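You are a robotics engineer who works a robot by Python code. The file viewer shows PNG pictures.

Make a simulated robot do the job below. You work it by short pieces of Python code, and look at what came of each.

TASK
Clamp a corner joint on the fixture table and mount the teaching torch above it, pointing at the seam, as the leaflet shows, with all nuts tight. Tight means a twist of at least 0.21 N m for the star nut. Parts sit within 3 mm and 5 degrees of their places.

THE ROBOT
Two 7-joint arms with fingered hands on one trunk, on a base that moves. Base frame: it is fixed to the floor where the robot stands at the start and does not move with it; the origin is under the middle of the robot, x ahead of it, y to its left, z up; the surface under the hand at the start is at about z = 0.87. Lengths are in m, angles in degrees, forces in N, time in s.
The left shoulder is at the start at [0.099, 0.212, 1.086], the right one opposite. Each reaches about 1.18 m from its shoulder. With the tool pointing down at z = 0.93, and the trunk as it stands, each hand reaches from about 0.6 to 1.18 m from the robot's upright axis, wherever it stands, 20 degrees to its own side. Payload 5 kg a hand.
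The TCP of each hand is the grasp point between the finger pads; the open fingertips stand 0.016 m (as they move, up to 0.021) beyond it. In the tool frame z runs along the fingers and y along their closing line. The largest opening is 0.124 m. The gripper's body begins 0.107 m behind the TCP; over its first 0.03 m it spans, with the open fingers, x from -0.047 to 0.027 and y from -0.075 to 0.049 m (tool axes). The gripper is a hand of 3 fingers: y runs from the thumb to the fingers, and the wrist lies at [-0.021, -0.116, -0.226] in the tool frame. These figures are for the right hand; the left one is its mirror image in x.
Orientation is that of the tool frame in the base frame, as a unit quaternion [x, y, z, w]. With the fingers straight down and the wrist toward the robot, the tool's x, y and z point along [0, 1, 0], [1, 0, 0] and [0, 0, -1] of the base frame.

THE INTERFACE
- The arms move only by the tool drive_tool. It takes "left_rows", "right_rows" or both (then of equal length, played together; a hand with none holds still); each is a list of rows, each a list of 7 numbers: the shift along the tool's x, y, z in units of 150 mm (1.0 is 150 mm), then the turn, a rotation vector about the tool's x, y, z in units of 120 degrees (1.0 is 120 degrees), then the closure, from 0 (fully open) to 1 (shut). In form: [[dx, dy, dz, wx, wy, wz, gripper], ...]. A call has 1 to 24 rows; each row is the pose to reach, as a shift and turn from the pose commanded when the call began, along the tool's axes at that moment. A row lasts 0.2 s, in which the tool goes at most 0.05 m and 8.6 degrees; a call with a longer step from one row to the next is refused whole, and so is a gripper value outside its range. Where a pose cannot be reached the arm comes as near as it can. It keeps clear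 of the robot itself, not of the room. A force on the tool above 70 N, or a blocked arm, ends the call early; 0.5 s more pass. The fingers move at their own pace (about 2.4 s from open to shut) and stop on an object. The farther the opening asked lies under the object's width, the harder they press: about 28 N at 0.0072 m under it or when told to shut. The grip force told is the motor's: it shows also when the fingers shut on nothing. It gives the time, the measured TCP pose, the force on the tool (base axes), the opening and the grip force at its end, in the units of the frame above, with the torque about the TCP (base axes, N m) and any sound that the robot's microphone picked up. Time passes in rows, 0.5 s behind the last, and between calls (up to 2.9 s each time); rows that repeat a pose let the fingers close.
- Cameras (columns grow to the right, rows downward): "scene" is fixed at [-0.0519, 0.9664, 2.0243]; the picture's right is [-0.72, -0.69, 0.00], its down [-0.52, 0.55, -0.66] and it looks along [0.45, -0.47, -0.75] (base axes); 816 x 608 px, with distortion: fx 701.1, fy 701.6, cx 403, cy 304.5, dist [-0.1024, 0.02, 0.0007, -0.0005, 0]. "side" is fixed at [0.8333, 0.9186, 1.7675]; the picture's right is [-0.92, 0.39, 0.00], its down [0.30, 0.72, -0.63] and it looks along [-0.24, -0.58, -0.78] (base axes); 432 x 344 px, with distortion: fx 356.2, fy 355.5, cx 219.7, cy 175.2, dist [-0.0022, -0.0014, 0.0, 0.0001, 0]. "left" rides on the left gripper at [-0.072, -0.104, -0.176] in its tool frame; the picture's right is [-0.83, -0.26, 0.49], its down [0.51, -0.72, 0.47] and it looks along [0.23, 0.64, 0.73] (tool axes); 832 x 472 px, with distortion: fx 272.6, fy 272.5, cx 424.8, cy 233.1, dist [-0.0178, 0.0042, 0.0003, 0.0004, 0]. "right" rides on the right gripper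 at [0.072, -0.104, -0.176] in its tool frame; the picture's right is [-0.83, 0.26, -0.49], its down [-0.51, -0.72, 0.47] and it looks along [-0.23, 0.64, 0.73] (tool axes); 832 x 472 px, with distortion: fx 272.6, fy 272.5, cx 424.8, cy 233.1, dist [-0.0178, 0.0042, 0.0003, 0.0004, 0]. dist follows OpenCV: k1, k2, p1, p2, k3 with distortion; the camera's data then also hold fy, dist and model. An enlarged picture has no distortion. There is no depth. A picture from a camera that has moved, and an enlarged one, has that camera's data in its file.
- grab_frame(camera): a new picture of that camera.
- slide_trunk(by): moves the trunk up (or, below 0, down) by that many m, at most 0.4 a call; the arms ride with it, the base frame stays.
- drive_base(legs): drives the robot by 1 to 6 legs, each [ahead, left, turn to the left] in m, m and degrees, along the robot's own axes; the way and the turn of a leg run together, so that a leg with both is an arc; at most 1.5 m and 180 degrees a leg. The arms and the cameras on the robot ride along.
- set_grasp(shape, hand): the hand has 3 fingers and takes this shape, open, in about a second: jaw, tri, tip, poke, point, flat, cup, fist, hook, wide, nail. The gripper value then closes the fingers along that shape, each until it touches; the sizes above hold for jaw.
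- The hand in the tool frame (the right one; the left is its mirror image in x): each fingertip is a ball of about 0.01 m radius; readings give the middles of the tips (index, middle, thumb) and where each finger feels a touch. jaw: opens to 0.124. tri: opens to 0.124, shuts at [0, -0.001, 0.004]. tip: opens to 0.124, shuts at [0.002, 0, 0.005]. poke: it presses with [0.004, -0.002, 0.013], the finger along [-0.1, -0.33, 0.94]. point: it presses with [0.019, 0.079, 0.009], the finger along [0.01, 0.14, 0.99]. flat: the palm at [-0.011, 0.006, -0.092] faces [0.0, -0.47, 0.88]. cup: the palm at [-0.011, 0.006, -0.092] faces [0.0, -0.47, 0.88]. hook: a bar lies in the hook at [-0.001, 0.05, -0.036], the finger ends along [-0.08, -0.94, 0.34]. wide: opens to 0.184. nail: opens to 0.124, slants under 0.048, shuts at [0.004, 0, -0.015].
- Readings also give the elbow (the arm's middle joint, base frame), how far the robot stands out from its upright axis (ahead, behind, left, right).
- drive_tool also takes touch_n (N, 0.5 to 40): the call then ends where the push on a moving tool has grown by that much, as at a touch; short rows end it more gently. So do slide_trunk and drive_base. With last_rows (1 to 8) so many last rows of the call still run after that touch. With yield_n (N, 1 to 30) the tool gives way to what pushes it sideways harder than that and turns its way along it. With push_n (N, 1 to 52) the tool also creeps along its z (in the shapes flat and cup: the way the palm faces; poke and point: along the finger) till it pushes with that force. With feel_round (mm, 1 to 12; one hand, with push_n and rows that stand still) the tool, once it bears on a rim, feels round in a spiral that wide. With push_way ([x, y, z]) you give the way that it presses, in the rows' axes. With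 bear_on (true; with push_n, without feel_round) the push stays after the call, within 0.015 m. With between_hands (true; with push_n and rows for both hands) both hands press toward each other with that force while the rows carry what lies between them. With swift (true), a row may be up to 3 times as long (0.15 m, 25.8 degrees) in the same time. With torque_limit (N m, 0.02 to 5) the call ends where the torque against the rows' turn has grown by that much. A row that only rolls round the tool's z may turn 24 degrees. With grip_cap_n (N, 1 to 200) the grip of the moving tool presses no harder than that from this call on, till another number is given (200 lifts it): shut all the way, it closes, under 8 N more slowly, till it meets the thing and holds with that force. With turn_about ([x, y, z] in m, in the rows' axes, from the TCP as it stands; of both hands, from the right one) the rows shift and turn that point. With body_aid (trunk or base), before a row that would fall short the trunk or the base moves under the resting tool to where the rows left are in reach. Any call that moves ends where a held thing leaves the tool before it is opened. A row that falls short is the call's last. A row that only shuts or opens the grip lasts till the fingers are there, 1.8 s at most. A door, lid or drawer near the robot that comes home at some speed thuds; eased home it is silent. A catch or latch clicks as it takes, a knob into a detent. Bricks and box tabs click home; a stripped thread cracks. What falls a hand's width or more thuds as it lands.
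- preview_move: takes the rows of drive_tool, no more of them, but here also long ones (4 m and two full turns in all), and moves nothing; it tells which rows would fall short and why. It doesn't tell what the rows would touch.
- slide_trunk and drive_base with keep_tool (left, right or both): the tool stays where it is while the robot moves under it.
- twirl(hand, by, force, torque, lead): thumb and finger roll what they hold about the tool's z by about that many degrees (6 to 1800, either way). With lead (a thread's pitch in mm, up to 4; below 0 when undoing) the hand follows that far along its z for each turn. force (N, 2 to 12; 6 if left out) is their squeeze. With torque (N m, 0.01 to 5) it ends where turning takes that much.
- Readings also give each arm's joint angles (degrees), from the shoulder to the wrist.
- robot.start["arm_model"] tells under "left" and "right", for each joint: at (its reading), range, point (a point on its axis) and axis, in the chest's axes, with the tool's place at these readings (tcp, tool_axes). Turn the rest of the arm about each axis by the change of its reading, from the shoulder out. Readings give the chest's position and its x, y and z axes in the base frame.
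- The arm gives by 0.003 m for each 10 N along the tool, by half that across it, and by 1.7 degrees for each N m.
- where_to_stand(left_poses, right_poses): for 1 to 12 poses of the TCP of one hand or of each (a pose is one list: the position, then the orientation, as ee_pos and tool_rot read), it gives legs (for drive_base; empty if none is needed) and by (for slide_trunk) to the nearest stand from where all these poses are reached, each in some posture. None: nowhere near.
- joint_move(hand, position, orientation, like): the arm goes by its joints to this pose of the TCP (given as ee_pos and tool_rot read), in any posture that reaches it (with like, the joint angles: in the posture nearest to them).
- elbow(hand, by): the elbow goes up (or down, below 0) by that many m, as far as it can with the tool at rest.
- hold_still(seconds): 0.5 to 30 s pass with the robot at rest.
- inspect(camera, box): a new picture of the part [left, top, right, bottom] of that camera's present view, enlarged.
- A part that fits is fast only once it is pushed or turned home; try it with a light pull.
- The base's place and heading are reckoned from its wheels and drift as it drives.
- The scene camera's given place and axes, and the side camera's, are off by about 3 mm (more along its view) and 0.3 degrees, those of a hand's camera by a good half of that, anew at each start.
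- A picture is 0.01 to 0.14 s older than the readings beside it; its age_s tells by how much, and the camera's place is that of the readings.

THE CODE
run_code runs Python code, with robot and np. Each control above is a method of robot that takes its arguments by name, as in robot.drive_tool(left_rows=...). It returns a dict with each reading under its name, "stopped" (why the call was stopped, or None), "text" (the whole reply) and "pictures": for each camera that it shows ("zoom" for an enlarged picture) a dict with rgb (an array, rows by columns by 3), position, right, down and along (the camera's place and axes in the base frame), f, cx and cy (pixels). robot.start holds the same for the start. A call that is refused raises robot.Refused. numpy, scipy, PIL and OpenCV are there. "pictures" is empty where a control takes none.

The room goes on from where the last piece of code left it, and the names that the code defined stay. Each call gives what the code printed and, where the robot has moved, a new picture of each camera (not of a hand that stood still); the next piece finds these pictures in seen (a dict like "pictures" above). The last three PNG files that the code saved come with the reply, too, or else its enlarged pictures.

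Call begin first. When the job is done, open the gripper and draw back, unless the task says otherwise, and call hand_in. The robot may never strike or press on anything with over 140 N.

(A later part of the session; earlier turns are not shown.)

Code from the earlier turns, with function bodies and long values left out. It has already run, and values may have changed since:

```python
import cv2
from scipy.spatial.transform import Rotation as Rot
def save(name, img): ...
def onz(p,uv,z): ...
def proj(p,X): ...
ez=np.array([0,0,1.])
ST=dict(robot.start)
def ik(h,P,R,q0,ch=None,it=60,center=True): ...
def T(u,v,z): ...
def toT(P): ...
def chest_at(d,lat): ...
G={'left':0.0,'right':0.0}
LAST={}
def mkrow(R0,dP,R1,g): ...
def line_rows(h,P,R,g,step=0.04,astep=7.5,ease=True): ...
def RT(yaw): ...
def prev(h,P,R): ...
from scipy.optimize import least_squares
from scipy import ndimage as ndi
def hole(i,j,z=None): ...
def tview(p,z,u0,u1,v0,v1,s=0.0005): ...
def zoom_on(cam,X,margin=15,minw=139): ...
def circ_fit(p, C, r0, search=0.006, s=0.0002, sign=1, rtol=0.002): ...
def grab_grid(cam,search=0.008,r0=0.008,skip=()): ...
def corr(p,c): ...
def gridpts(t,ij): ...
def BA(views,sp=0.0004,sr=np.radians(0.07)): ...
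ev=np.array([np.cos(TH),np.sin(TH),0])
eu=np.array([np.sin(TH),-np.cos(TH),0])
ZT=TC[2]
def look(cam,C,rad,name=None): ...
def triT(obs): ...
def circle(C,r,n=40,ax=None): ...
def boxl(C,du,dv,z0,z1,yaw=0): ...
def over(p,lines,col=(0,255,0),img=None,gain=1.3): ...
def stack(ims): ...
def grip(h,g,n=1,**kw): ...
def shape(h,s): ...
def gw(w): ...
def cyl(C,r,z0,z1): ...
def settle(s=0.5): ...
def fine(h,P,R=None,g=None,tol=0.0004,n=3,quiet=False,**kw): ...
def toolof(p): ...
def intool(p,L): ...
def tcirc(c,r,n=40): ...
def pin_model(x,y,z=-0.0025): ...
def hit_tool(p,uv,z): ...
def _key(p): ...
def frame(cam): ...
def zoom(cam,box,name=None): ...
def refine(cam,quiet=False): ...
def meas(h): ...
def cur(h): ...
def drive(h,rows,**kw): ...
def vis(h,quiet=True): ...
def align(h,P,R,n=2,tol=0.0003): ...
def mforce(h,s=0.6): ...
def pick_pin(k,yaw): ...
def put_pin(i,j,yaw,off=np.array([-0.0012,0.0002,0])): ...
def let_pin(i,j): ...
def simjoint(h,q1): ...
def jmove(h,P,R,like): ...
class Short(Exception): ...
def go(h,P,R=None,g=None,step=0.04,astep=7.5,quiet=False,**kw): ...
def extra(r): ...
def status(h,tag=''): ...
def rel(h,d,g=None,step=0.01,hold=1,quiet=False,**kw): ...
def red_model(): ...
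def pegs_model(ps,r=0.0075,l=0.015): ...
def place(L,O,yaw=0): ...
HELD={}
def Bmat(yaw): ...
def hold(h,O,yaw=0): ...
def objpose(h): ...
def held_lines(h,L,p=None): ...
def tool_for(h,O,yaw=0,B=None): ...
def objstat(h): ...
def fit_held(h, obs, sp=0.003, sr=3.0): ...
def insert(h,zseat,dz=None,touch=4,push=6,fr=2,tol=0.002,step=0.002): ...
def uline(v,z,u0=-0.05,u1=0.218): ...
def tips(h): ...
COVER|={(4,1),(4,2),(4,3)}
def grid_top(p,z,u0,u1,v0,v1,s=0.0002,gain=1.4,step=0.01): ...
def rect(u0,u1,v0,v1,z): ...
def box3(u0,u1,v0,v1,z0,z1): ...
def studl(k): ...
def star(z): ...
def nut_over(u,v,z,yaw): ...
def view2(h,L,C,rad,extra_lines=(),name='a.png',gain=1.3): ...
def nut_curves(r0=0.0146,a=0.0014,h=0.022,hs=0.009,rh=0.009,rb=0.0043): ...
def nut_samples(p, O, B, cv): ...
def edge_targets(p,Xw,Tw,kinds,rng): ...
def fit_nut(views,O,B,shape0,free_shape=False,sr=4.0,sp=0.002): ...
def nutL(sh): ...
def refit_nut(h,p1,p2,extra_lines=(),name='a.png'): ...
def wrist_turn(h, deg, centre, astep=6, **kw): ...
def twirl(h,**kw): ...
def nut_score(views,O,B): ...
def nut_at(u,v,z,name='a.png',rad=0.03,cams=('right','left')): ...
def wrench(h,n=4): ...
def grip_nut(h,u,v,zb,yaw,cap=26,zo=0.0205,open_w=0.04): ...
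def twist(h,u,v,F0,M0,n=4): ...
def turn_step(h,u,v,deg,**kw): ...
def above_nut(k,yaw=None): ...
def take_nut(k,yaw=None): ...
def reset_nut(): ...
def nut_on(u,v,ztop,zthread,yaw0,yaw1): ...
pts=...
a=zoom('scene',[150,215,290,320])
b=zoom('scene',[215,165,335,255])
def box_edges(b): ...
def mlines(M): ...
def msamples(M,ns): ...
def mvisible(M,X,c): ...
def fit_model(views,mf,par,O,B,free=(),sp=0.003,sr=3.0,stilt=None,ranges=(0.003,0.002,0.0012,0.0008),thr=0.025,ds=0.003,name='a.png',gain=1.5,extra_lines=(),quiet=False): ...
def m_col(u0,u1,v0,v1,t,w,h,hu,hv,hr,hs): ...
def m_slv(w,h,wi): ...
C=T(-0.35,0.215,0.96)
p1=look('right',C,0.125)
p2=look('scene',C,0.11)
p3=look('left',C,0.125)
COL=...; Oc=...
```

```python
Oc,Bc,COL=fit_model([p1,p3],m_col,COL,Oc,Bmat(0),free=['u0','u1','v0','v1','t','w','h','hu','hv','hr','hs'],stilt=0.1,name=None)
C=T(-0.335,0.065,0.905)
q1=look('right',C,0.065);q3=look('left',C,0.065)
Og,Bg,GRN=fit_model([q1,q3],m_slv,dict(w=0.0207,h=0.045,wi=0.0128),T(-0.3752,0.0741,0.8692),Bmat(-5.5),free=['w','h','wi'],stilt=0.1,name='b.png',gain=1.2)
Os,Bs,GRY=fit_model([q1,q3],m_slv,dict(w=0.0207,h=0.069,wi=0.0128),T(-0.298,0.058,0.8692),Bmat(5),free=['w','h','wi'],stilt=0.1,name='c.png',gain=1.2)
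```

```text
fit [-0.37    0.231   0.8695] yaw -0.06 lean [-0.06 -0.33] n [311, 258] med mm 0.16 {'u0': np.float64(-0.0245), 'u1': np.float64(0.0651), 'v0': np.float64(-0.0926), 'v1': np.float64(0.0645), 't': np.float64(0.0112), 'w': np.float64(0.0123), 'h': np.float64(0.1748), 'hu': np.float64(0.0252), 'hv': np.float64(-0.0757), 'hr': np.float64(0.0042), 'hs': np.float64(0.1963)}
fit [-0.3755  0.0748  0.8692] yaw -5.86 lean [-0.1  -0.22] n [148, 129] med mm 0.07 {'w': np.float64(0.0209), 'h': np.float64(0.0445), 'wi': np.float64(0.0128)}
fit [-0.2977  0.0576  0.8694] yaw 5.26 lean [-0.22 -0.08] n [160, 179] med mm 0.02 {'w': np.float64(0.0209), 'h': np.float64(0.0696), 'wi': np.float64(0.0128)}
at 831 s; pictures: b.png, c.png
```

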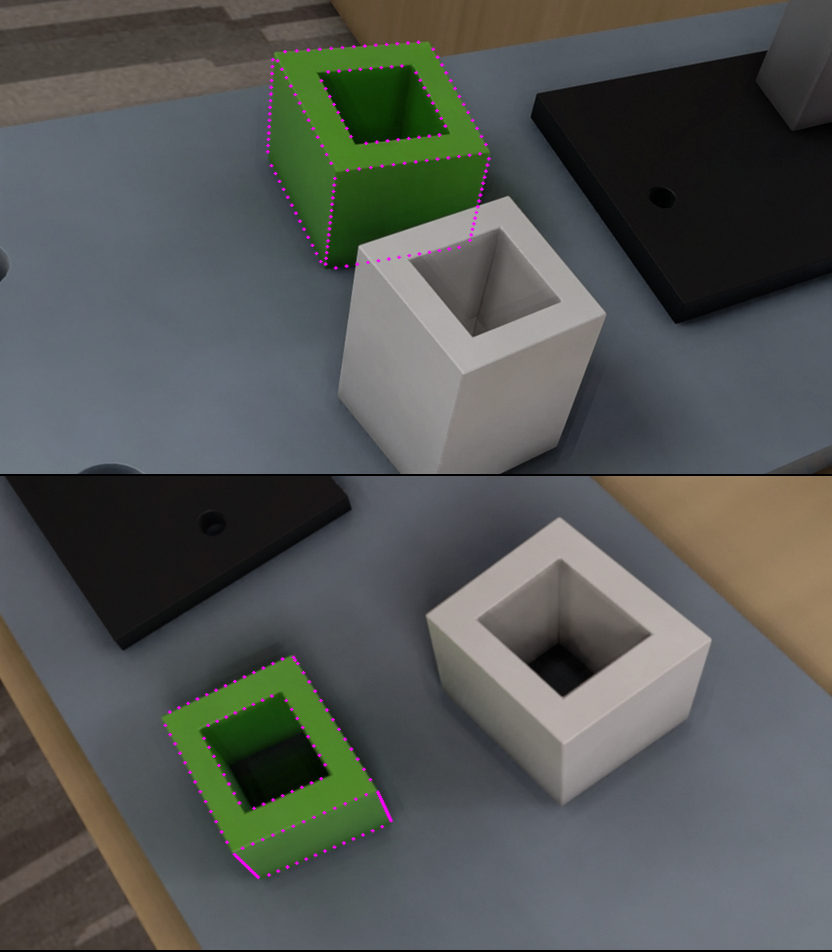

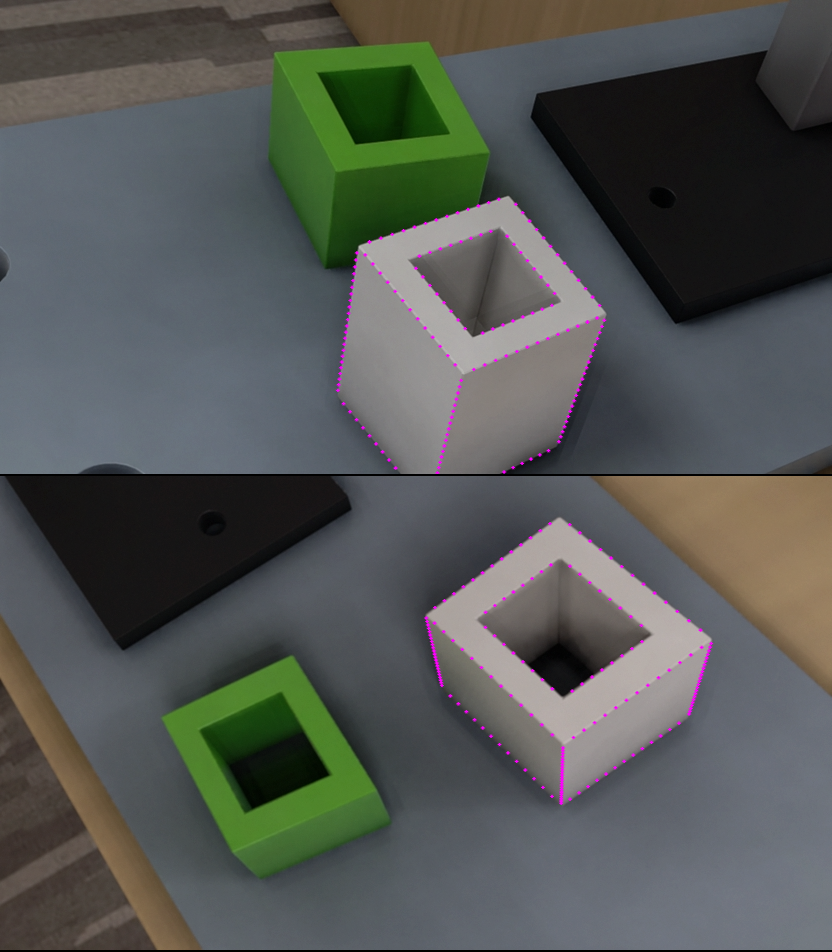

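```python
h='left';pu,pv=-0.3701,0.2302
go(h,T(pu,pv,1.12),0,g=gw(0.056));align(h,T(pu,pv,1.10),0)
r=rel(h,(0,0,-0.085),step=0.005,touch_n=3)
vis(h);status(h)
C=T(pu,pv,1.01)
p1=look(h,C,0.06);p2=look('right',C,0.06)
tp=[t[None] for t in tips(h)]
save('a.png',stack([over(p,tp,gain=1.5) for p in(p1,p2)]))
```

```text
left T [-0.3705  0.2303  1.1204] yaw 0.1 tilt [0. 0.] F [ 0.5 -0.2  0.4] M [-0.01  0.02  0.02] w 0.0567 gf 0.0 
refine: no holes
refine: no holes
aligned left T [-0.3701  0.2303  1.1   ] yaw 0.0 tilt [0. 0.] F [-0.  -1.  -0.6] M [ 0.   -0.02  0.02] w 0.0567 gf 0.2 
 left T [-0.3701  0.2305  1.0148] yaw 0.1 tilt [0. 0.] F [-1.6  0.3 -0.3] M [0.02 0.01 0.  ] w 0.0567 gf 0.1 
refine: no holes
 left T [-0.3701  0.2305  1.0148] yaw 0.1 tilt [0. 0.] F [-1.6  0.3 -0.3] M [0.02 0.01 0.  ] w 0.0567 gf 0.1
at 838 s; pictures: scene, left, side, a.png
```

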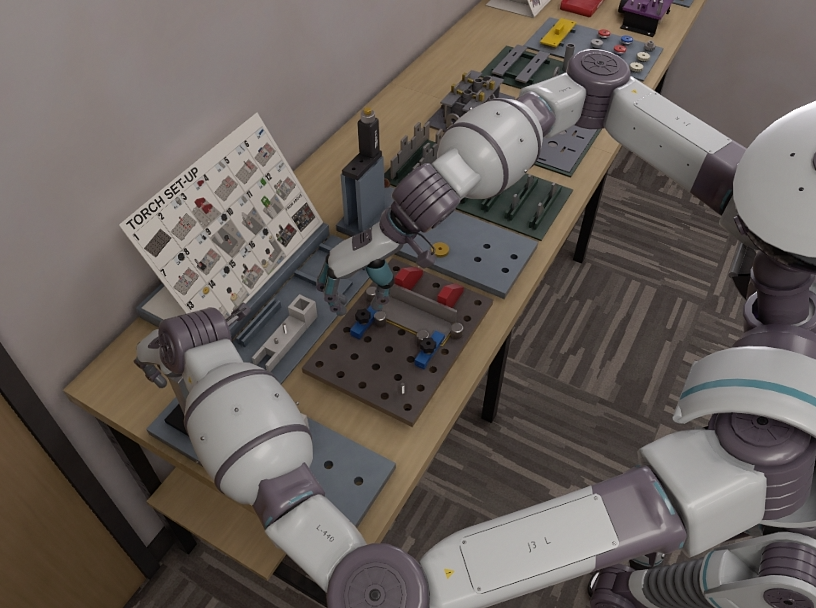

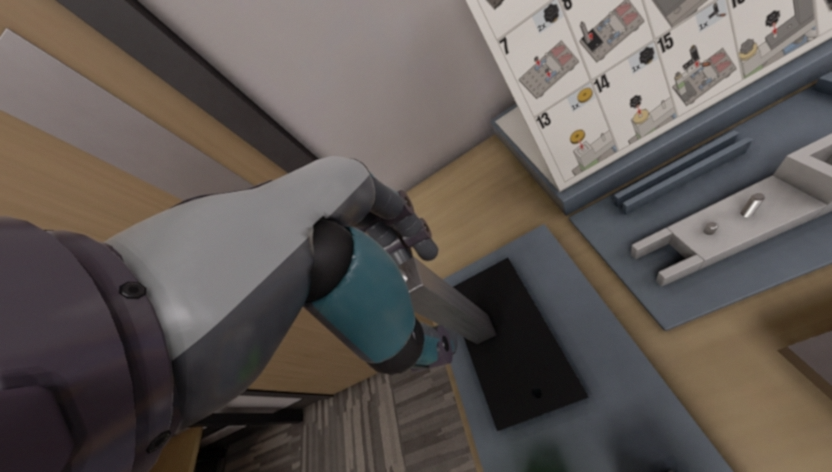

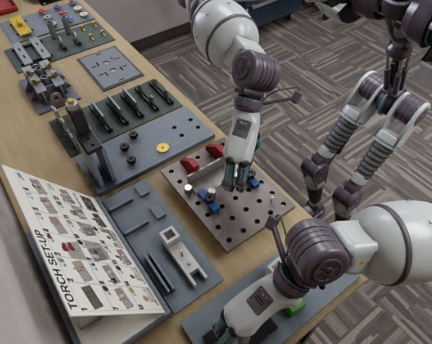

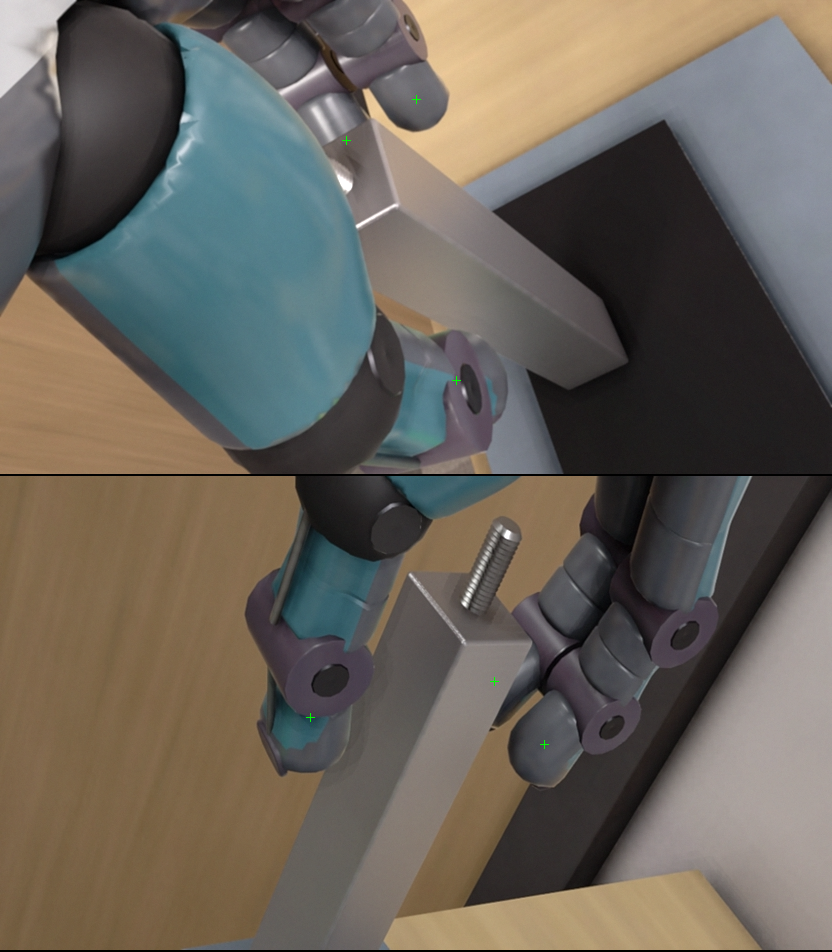

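```python
print(ST['left_fingertips'])
F0=mforce(h)
grip(h,1.0,4,grip_cap_n=30);status(h);print(ST['left_fingertips'],LAST['r'].get('left_touch'))
F=mforce(h);print(F0,F)
```

```text
[[-0.0119, 0.0386, 0.0051], [0.0124, 0.0384, 0.005], [0.0004, -0.0379, 0.0034]]
 left T [-0.3701  0.2305  1.0148] yaw 0.1 tilt [0. 0.] F [1.  0.6 0.3] M [-0.    0.04  0.  ] w 0.0201 gf 28.2 
[[-0.0123, 0.0197, 0.0039], [0.0125, 0.0193, 0.0049], [0.0003, -0.02, 0.0028]] [[-0.0123, 0.0124, 0.0045], [0.0124, 0.0124, 0.0047], [-0.0003, -0.0138, 0.0032]]
[-0.0101  0.0848 -0.17  ] [-0.0155 -0.3566  0.34  ]
at 842 s; pictures: scene, left, side
```

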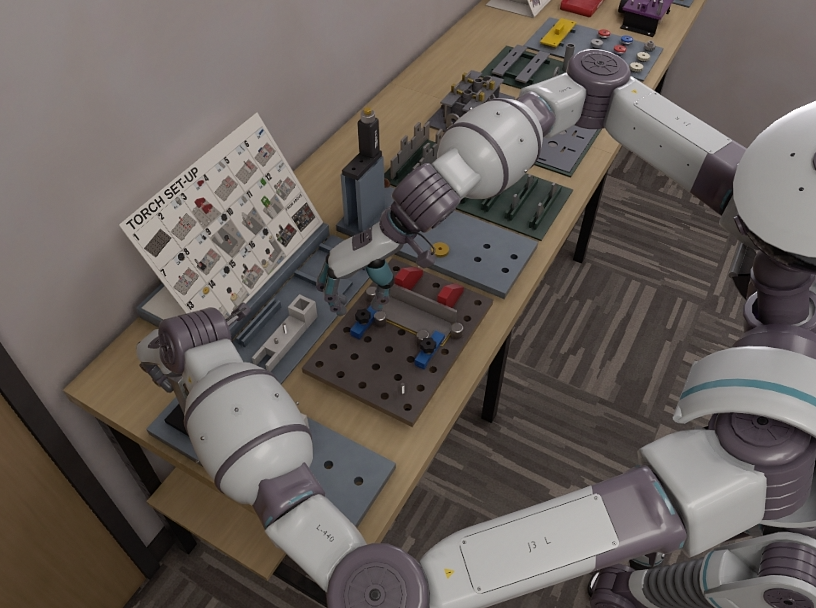

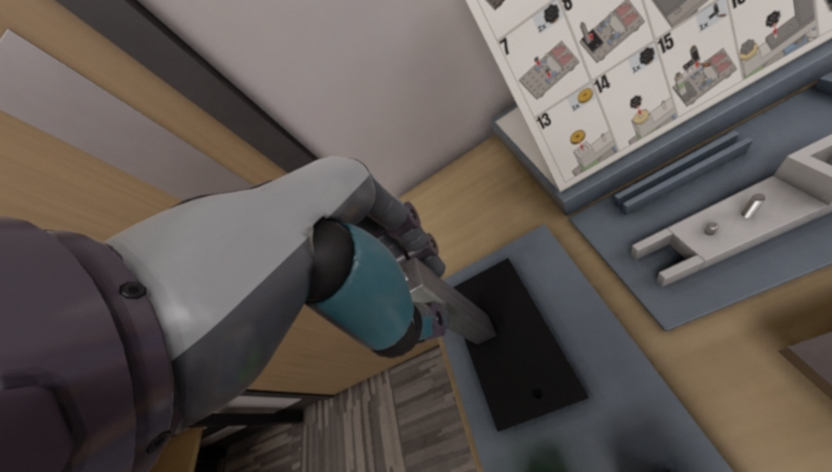

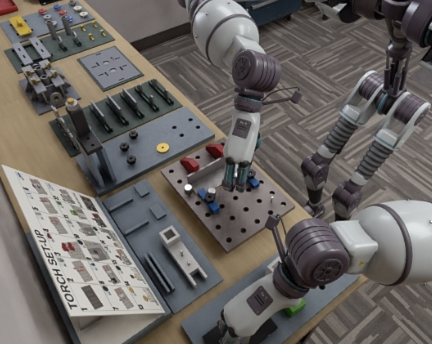

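```python
hold(h,Oc,0)
rel(h,(0,0,0.006),step=0.002);print(mforce(h))
r=rel(h,(0,0,0.02),step=0.002,touch_n=8);print(mforce(h))
r=rel(h,(0,0,0.02),step=0.004,touch_n=8);print(mforce(h),ST['left_fingertips'])
def refit(h,mf,par,C_off=(0,0,0),rad=0.1,cams=None,name='a.png',gain=1.7,extra_lines=(),update=True,**kw):
    cams=cams or [h,'left' if h=='right' else 'right']
    for c in cams:
        if c in('left','right'):vis(c)
    O,B=objpose(h);C=O+B@np.array(C_off)
    ps=[look(c,C,rad if np.isscalar(rad) else rad[i]) for i,c in enumerate(cams)]
    O1,B1,q=fit_model(ps,mf,par,O,B,name=name,gain=gain,extra_lines=extra_lines,**kw)
    if update:
        P,R=cur(h);HELD[h]=(R.T@(O1-P),R.T@B1)
    LAST['ps']=ps
    return O1,B1,q
_=refit(h,m_col,COL,(0.02,-0.01,0.05),0.11,ranges=(0.005,0.003,0.002,0.0012,0.0008))
```

```text
left T [-0.3701  0.2305  1.0208] yaw 0.1 tilt [0. 0.] F [ 0.2 -0.  -7.1] M [ 0.01  0.04 -0.03] w 0.0199 gf 28.0 
[ 0.4665 -0.1969 -7.49  ]
 left T [-0.3701  0.2306  1.0407] yaw 0.1 tilt [-0.   0.1] F [ 0.2 -0.1 -8.2] M [0.04 0.09 0.  ] w 0.0197 gf 28.3 
[-0.1704  0.1448 -8.04  ]
 left T [-0.37    0.2307  1.0608] yaw 0.1 tilt [-0.   0.1] F [-0.1  0.2 -7. ] M [0.07 0.09 0.  ] w 0.0197 gf 28.2 
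[ 0.0198 -0.0872 -7.47  ] [[-0.0122, 0.0197, 0.0044], [0.0126, 0.019, 0.0041], [0.0, -0.021, 0.0029]]
refine: no holes
fit [-0.3741  0.2322  0.9156] yaw -0.08 lean [ 1.64 -0.65] n [262, 251] med mm 0.15 {}
at 850 s; pictures: scene, left, side, a.png
```

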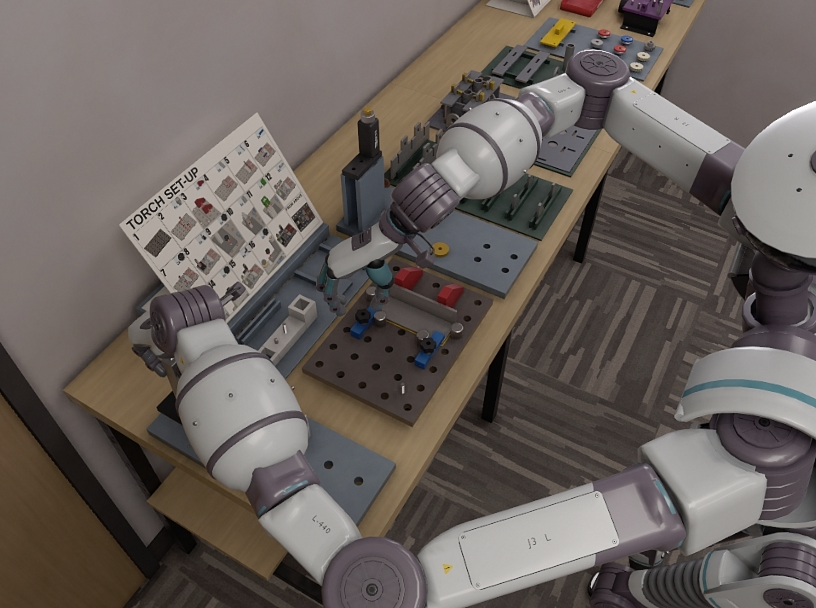

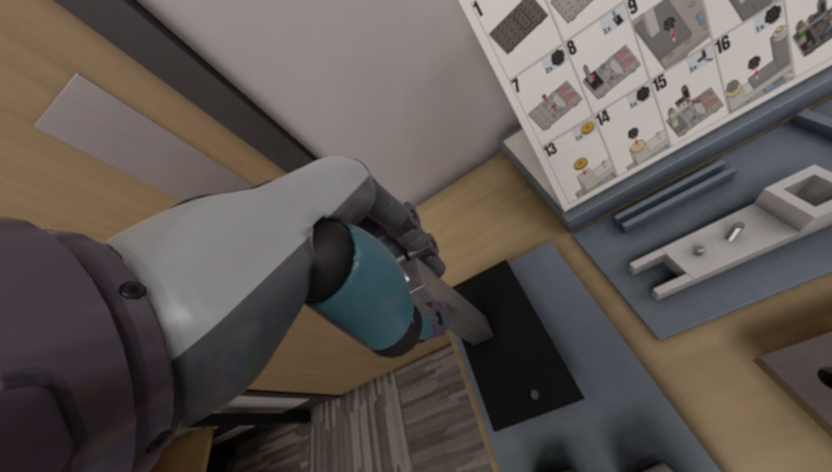

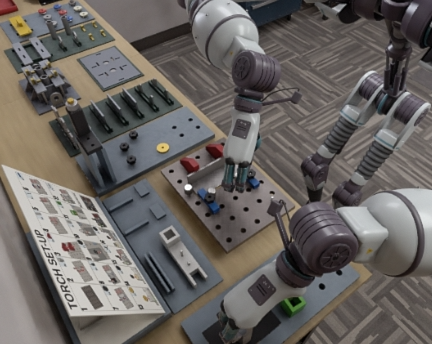

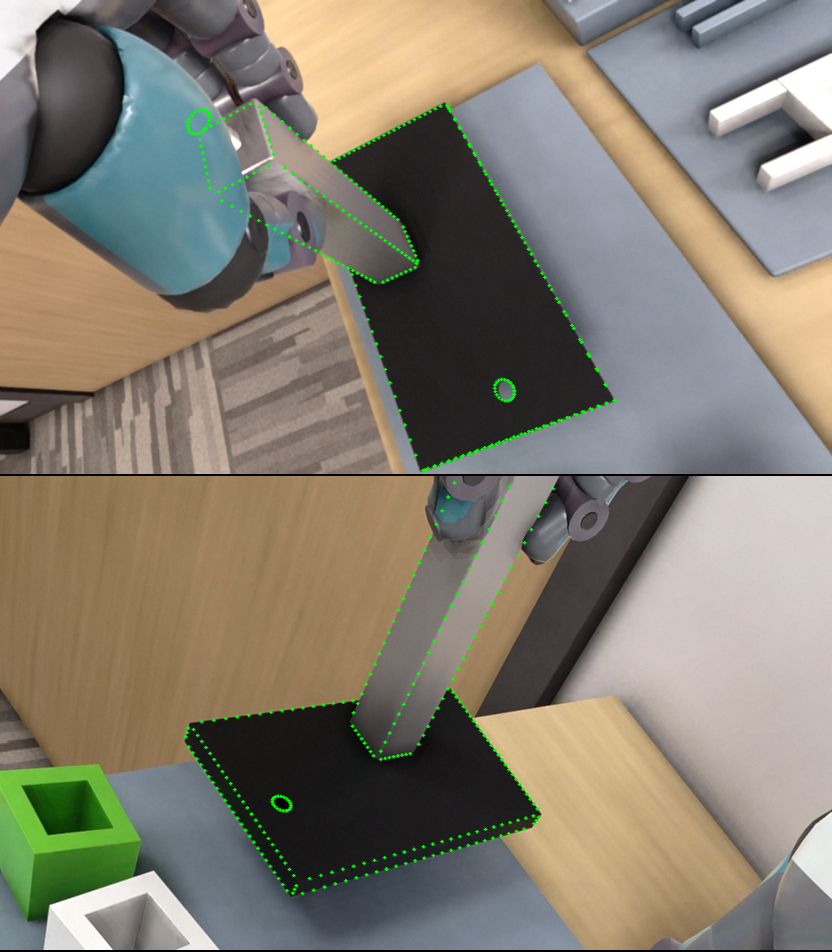

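```python
go('right',T(0.07,0.0,1.04),35)
P,R=tool_for(h,T(-0.372,0.231,0.995),0);go(h,P,R,step=0.015)
P,R=tool_for(h,T(-0.25,0.03,0.995),0);go(h,P,R,step=0.02)
_=refit(h,m_col,COL,(0.02,-0.01,0.03),0.11,ranges=(0.005,0.003,0.002,0.0012,0.0008))
p=look('side',T(-0.35,0.22,0.87),0.08);p2=look('right',T(-0.35,0.22,0.87),0.1)
save('b.png',stack([over(p,[]),over(p2,[],gain=1.6)]))
```

```text
right T [ 0.0701 -0.0001  1.0402] yaw 34.9 tilt [-0.1 -0. ] F [-0.4  0.4  0.3] M [-0.03  0.02 -0.02] w 0.0424 gf 0.1 
 left T [-0.3724  0.2312  1.1405] yaw 0.2 tilt [ 1.5 -0.6] F [-0.  -0.2 -7.6] M [0.06 0.03 0.01] w 0.0200 gf 27.9 
 left T [-0.2506  0.0301  1.1403] yaw 0.2 tilt [ 1.7 -0.6] F [-0.3 -0.7 -7.7] M [0.01 0.04 0.03] w 0.0198 gf 28.4 
fit [-0.2559  0.0298  0.9947] yaw -0.25 lean [1.96 0.05] n [266, 211] med mm 0.15 {}
at 857 s; pictures: scene, right, left, side, a.png, b.png
```

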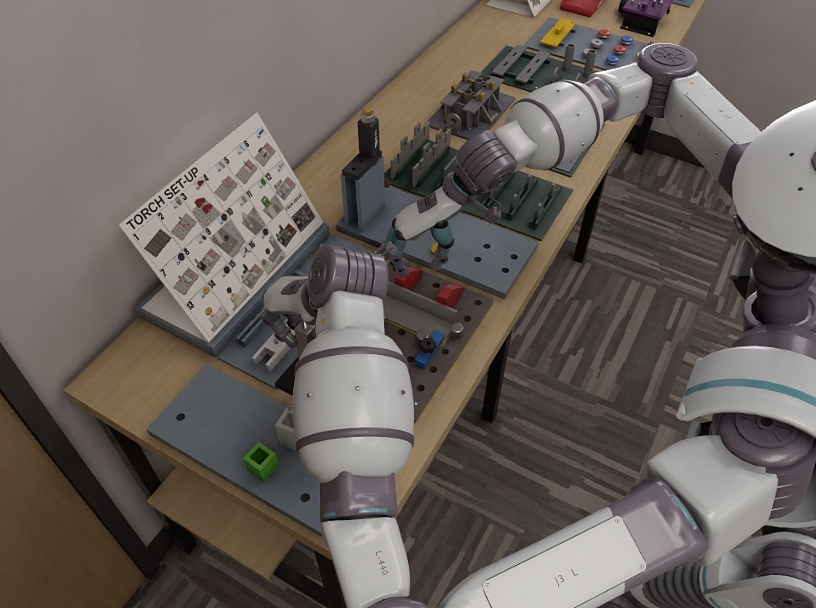

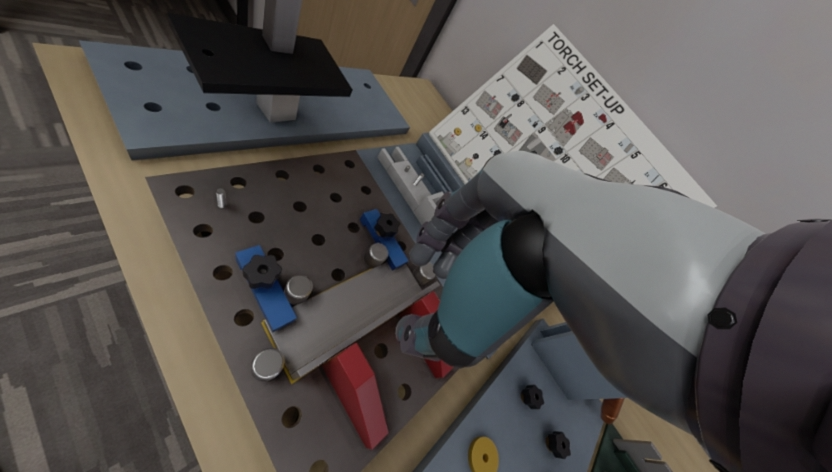

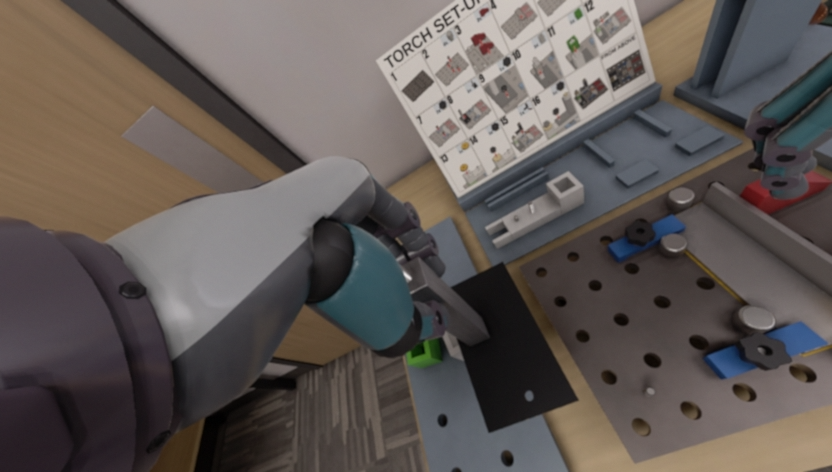

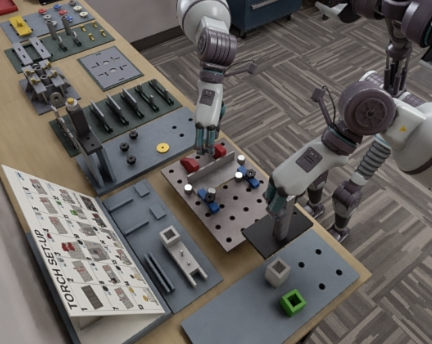

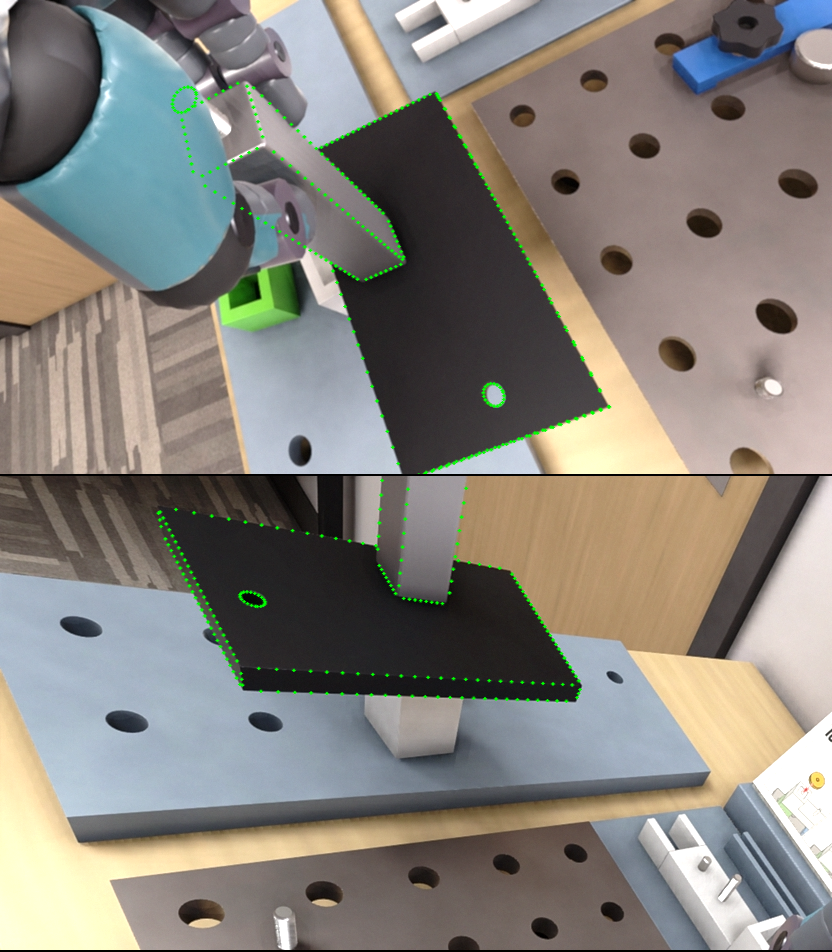

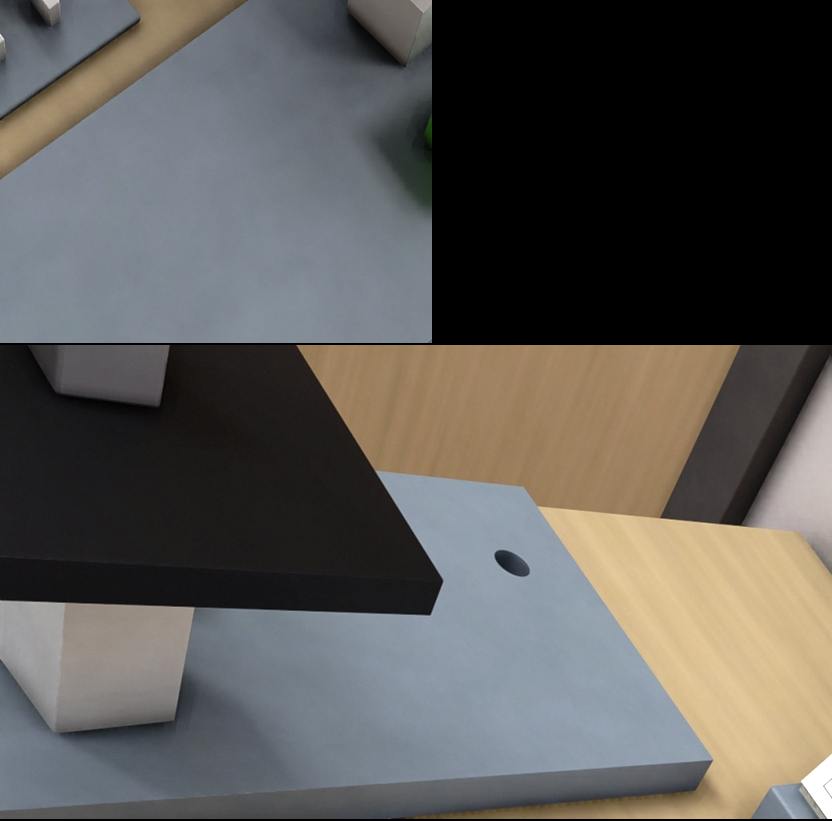

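```python
print('peg hole',toT(onz(p2,np.array([[512,218.]]),0.8692)[0])-toT(Oc))
COVER|={(0,1),(0,2),(0,3),(1,1),(1,2),(1,3),(0,0),(1,0)}
COL.update(hu=0.025,hv=-0.0753)
P,R=tool_for(h,T(-0.152,0.0,0.975),0);go(h,P,R,step=0.015)
P,R=tool_for(h,T(-0.152,0.0,0.942),0);go(h,P,R,step=0.01)
sl=cyl(T(-0.125,-0.075,0),0.0035,ZT,ZT+0.026)+[circle(hole(0,3,ZT),0.008)]
_=refit(h,m_col,COL,(0.02,-0.02,0.02),0.1,ranges=(0.005,0.003,0.002,0.0012,0.0008),extra_lines=sl)
```

```text
peg hole [ 0.0011  0.0485 -0.0003]
 left T [-0.152  -0.      1.1203] yaw 0.4 tilt [ 3.8 -0.5] F [-0.4  0.7 -7.4] M [ 0.05  0.1  -0.01] w 0.0198 gf 28.2 
 left T [-0.1521  0.001   1.0877] yaw 0.5 tilt [ 3.8 -0.4] F [-0.4 -0.1 -8.1] M [0.06 0.08 0.03] w 0.0202 gf 28.1 
fit [-0.1551 -0.0009  0.9427] yaw 0.09 lean [1.43 0.03] n [245, 237] med mm 0.14 {}
at 860 s; pictures: scene, left, side, a.png
```

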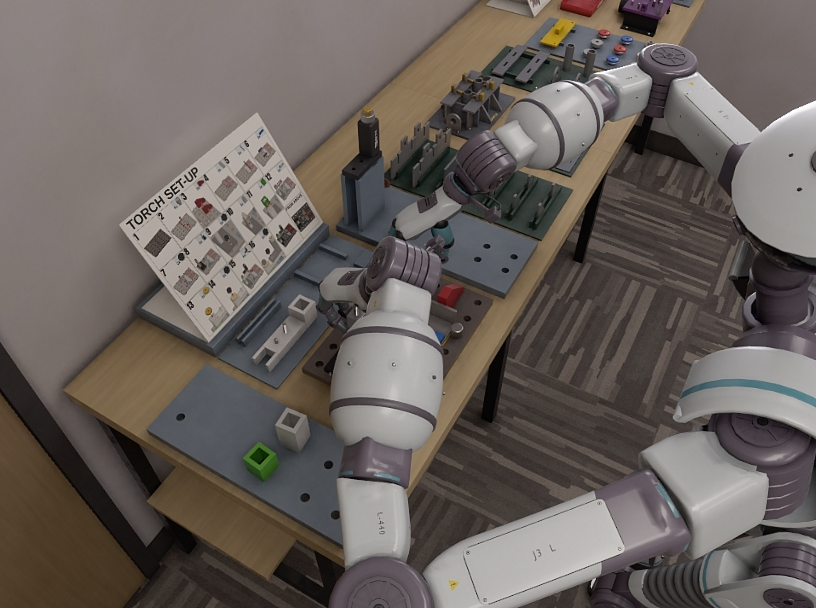

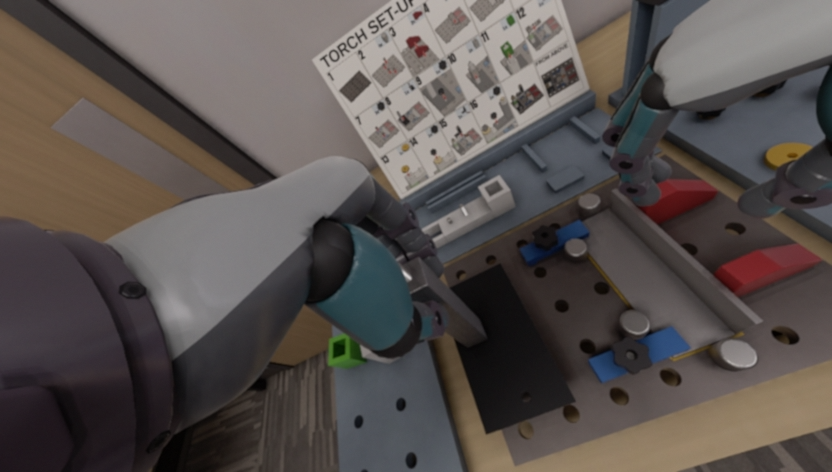

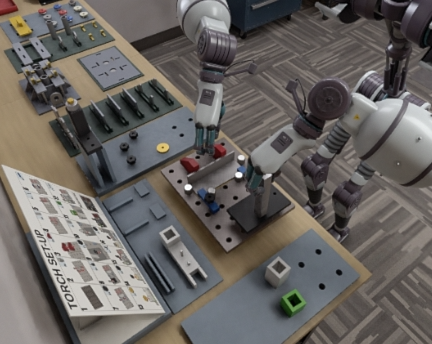

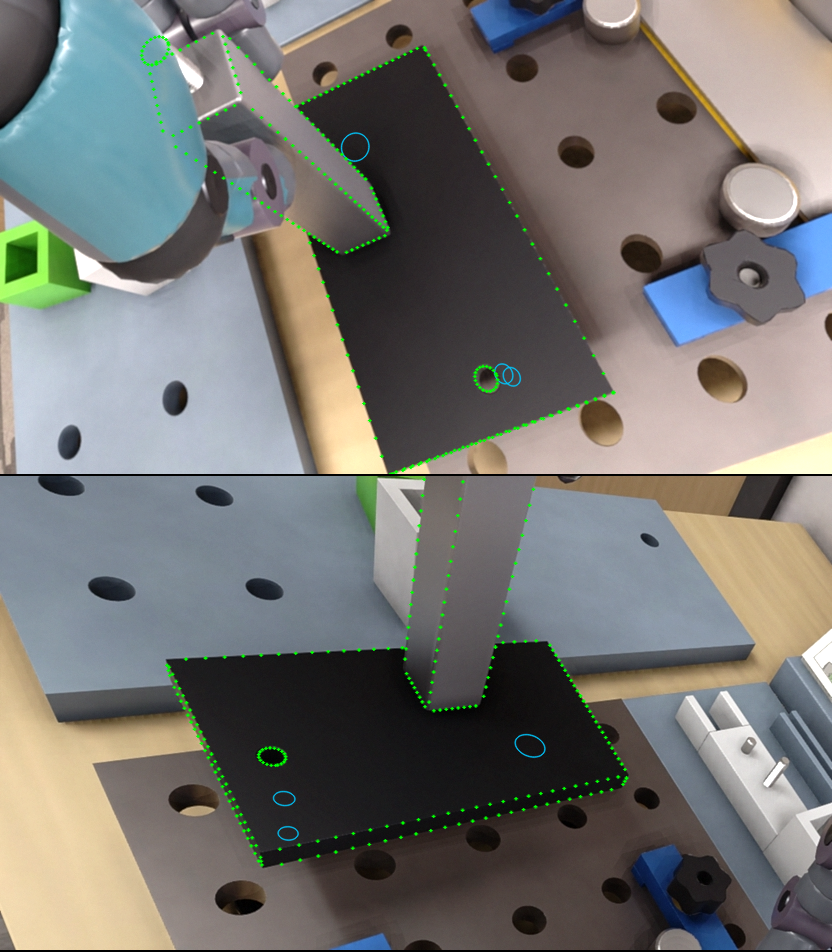

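```python
def clock():return ST['clock'] if 'clock' in ST else None
print([k for k in ST if 'clock' in k or 'time' in k], ST.get('clock'))
def crept(h,deg):
    o,B=HELD[h];P,R=cur(h);Q=Rot.from_rotvec(R.T@ev*np.radians(deg)).as_matrix();c=np.array([0,0,0.004])
    return c+Q@(o-c),Q@B
def col_fit(name='a.png'):
    O,B,_=refit(h,m_col,COL,(0.02,-0.02,0.02),0.1,ranges=(0.005,0.003,0.002,0.0012,0.0008),extra_lines=sl,name=name)
    print('   hole bottom',toT(O+B@np.array([0.025,-0.075,0])),'peg',toT(O+B@np.array([0,0.05,-0.01])),'t',ST.get('clock'))
    return O,B
col_fit(None)
HELD[h]=crept(h,0.6)
P,R=tool_for(h,T(-0.1495,0.0,0.9345),0);go(h,P,R,step=0.005,astep=1)
O,B=col_fit()
```

```text
['clock'] 860.1
fit [-0.1551 -0.0009  0.9427] yaw 0.09 lean [1.41 0.07] n [244, 237] med mm 0.14 {}
   hole bottom [-0.13   -0.0758  0.9422] peg [-0.1554  0.0491  0.9327] t 860.1
 left T [-0.1497  0.0015  1.0802] yaw 0.2 tilt [ 5.7 -0.5] F [ 0.7  0.2 -8.2] M [0.07 0.04 0.04] w 0.0202 gf 28.3 
fit [-0.1495 -0.0004  0.9351] yaw -0.06 lean [0.02 0.11] n [245, 237] med mm 0.13 {}
   hole bottom [-0.1246 -0.0755  0.9353] peg [-0.1494  0.0495  0.925 ] t 861.0
at 861 s; pictures: scene, left, side, a.png
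```

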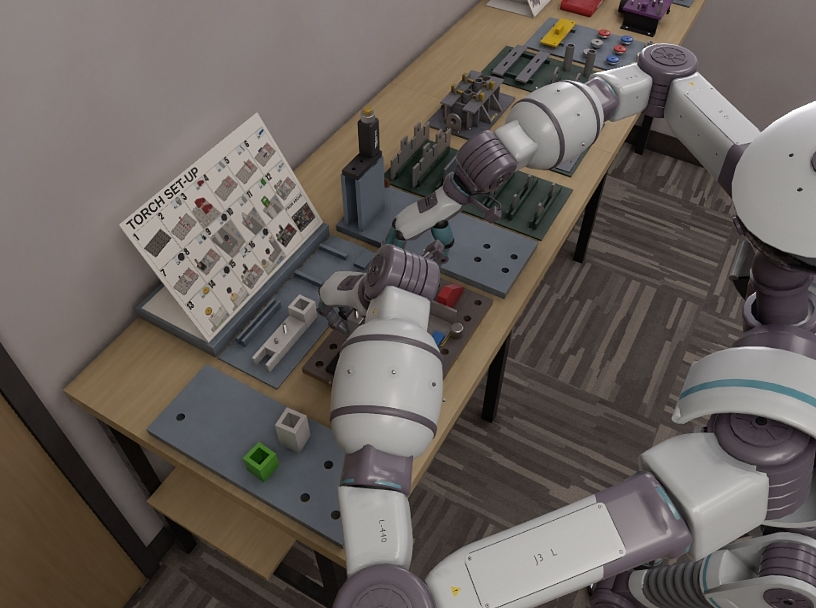

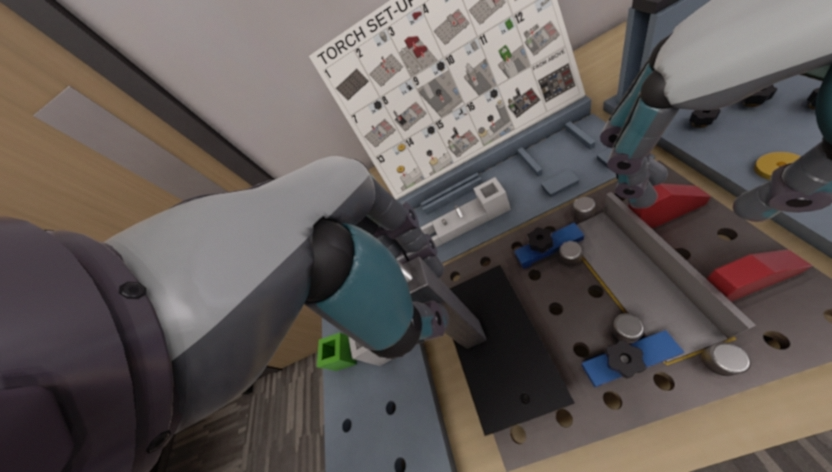

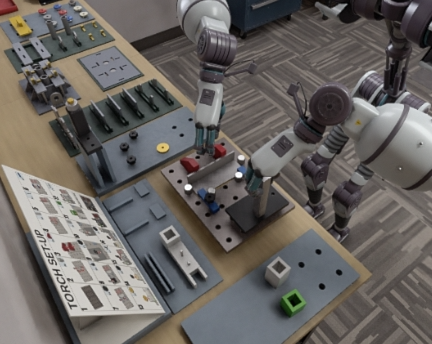

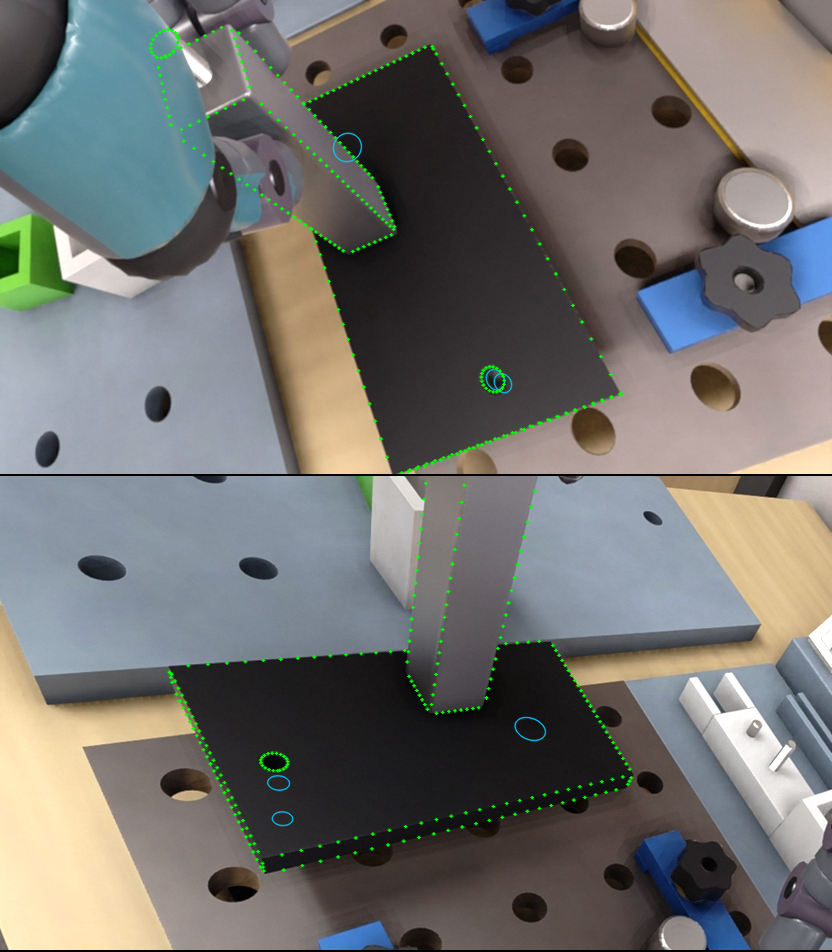

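```python
P0,R0=cur(h)
rows=[mkrow(R0,eu*0.0004+ev*0.0005-ez*d,R0,G[h]) for d in(0.003,0.006,0.009,0.009)]
r=drive(h,rows,touch_n=4);status(h)
O,B=col_fit()
```

```text
left T [-0.1492  0.002   1.0715] yaw 0.2 tilt [ 5.7 -0.3] F [-0.1  0.2 -8. ] M [0.05 0.06 0.01] w 0.0203 gf 27.8 
fit [-0.149   0.0012  0.9263] yaw -0.27 lean [-0.14 -0.16] n [248, 239] med mm 0.14 {}
   hole bottom [-0.1244 -0.0739  0.9262] peg [-0.1488  0.0512  0.9165] t 862.1
at 862 s; pictures: scene, left, side, a.png
```

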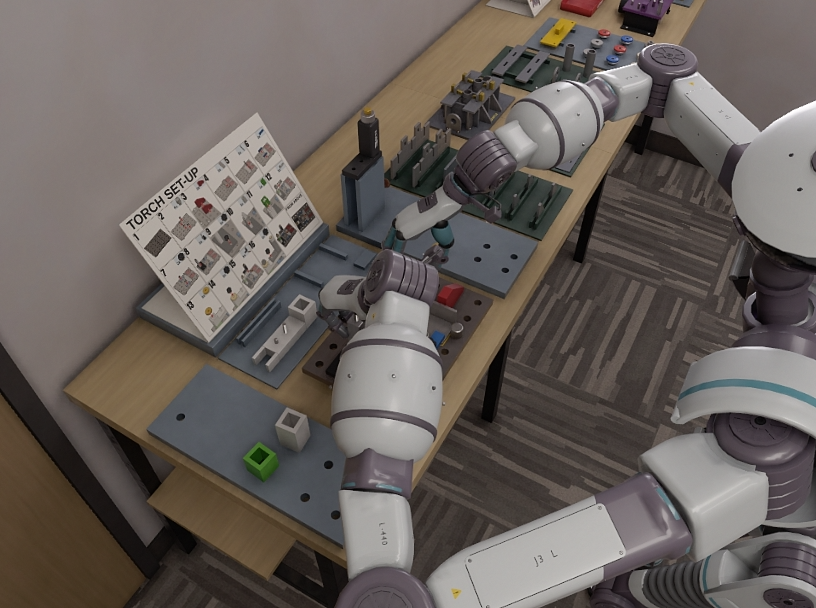

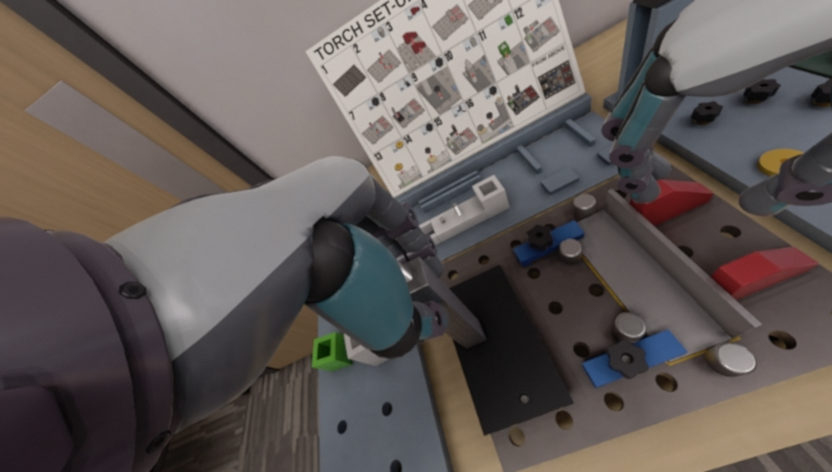

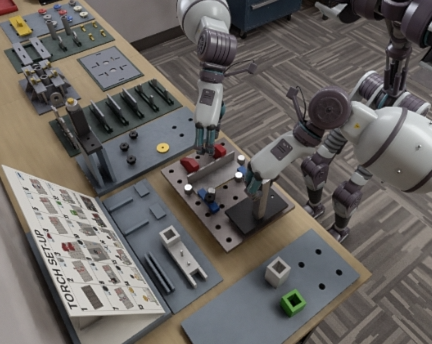

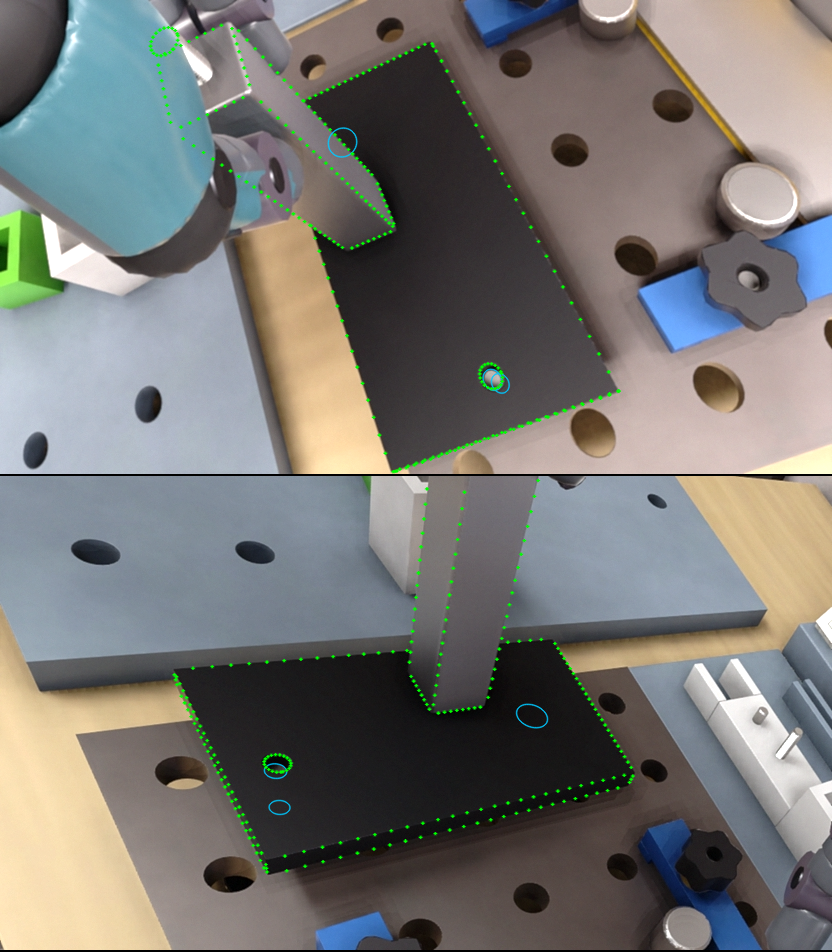

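```python
P,R=tool_for(h,T(-0.1498,0.0001,0.9235),0);go(h,P,R,step=0.002,astep=1,touch_n=4)
O,B=col_fit(None)
r=rel(h,(0,0,ZT-O[2]-0.001),step=0.002,touch_n=5)
O,B=col_fit()
print(mforce(h))
```

```text
left T [-0.1498  0.0016  1.069 ] yaw 0.5 tilt [ 5.8 -0.3] F [-0.4 -0.8 -6.9] M [0.09 0.11 0.03] w 0.0203 gf 28.1 
fit [-0.1497  0.0001  0.9234] yaw 0.20 lean [-0.18 -0.11] n [247, 239] med mm 0.14 {}
   hole bottom [-0.1245 -0.0748  0.9233] peg [-0.1499  0.0501  0.9135] t 862.9
 left T [-0.1502  0.0017  1.0505] yaw 0.6 tilt [ 6.  -0.4] F [-0.3  0.3 -4. ] M [0.04 0.07 0.02] w 0.0203 gf 28.2 
fit [-0.1498  0.0005  0.9066] yaw 0.20 lean [ 0.06 -0.51] n [246, 240] med mm 0.14 {}
   hole bottom [-0.1245 -0.0744  0.9059] peg [-0.15    0.0506  0.897 ] t 865.4
[-0.0177 -0.9945 -2.87  ]
at 866 s; pictures: scene, left, side, a.png
```

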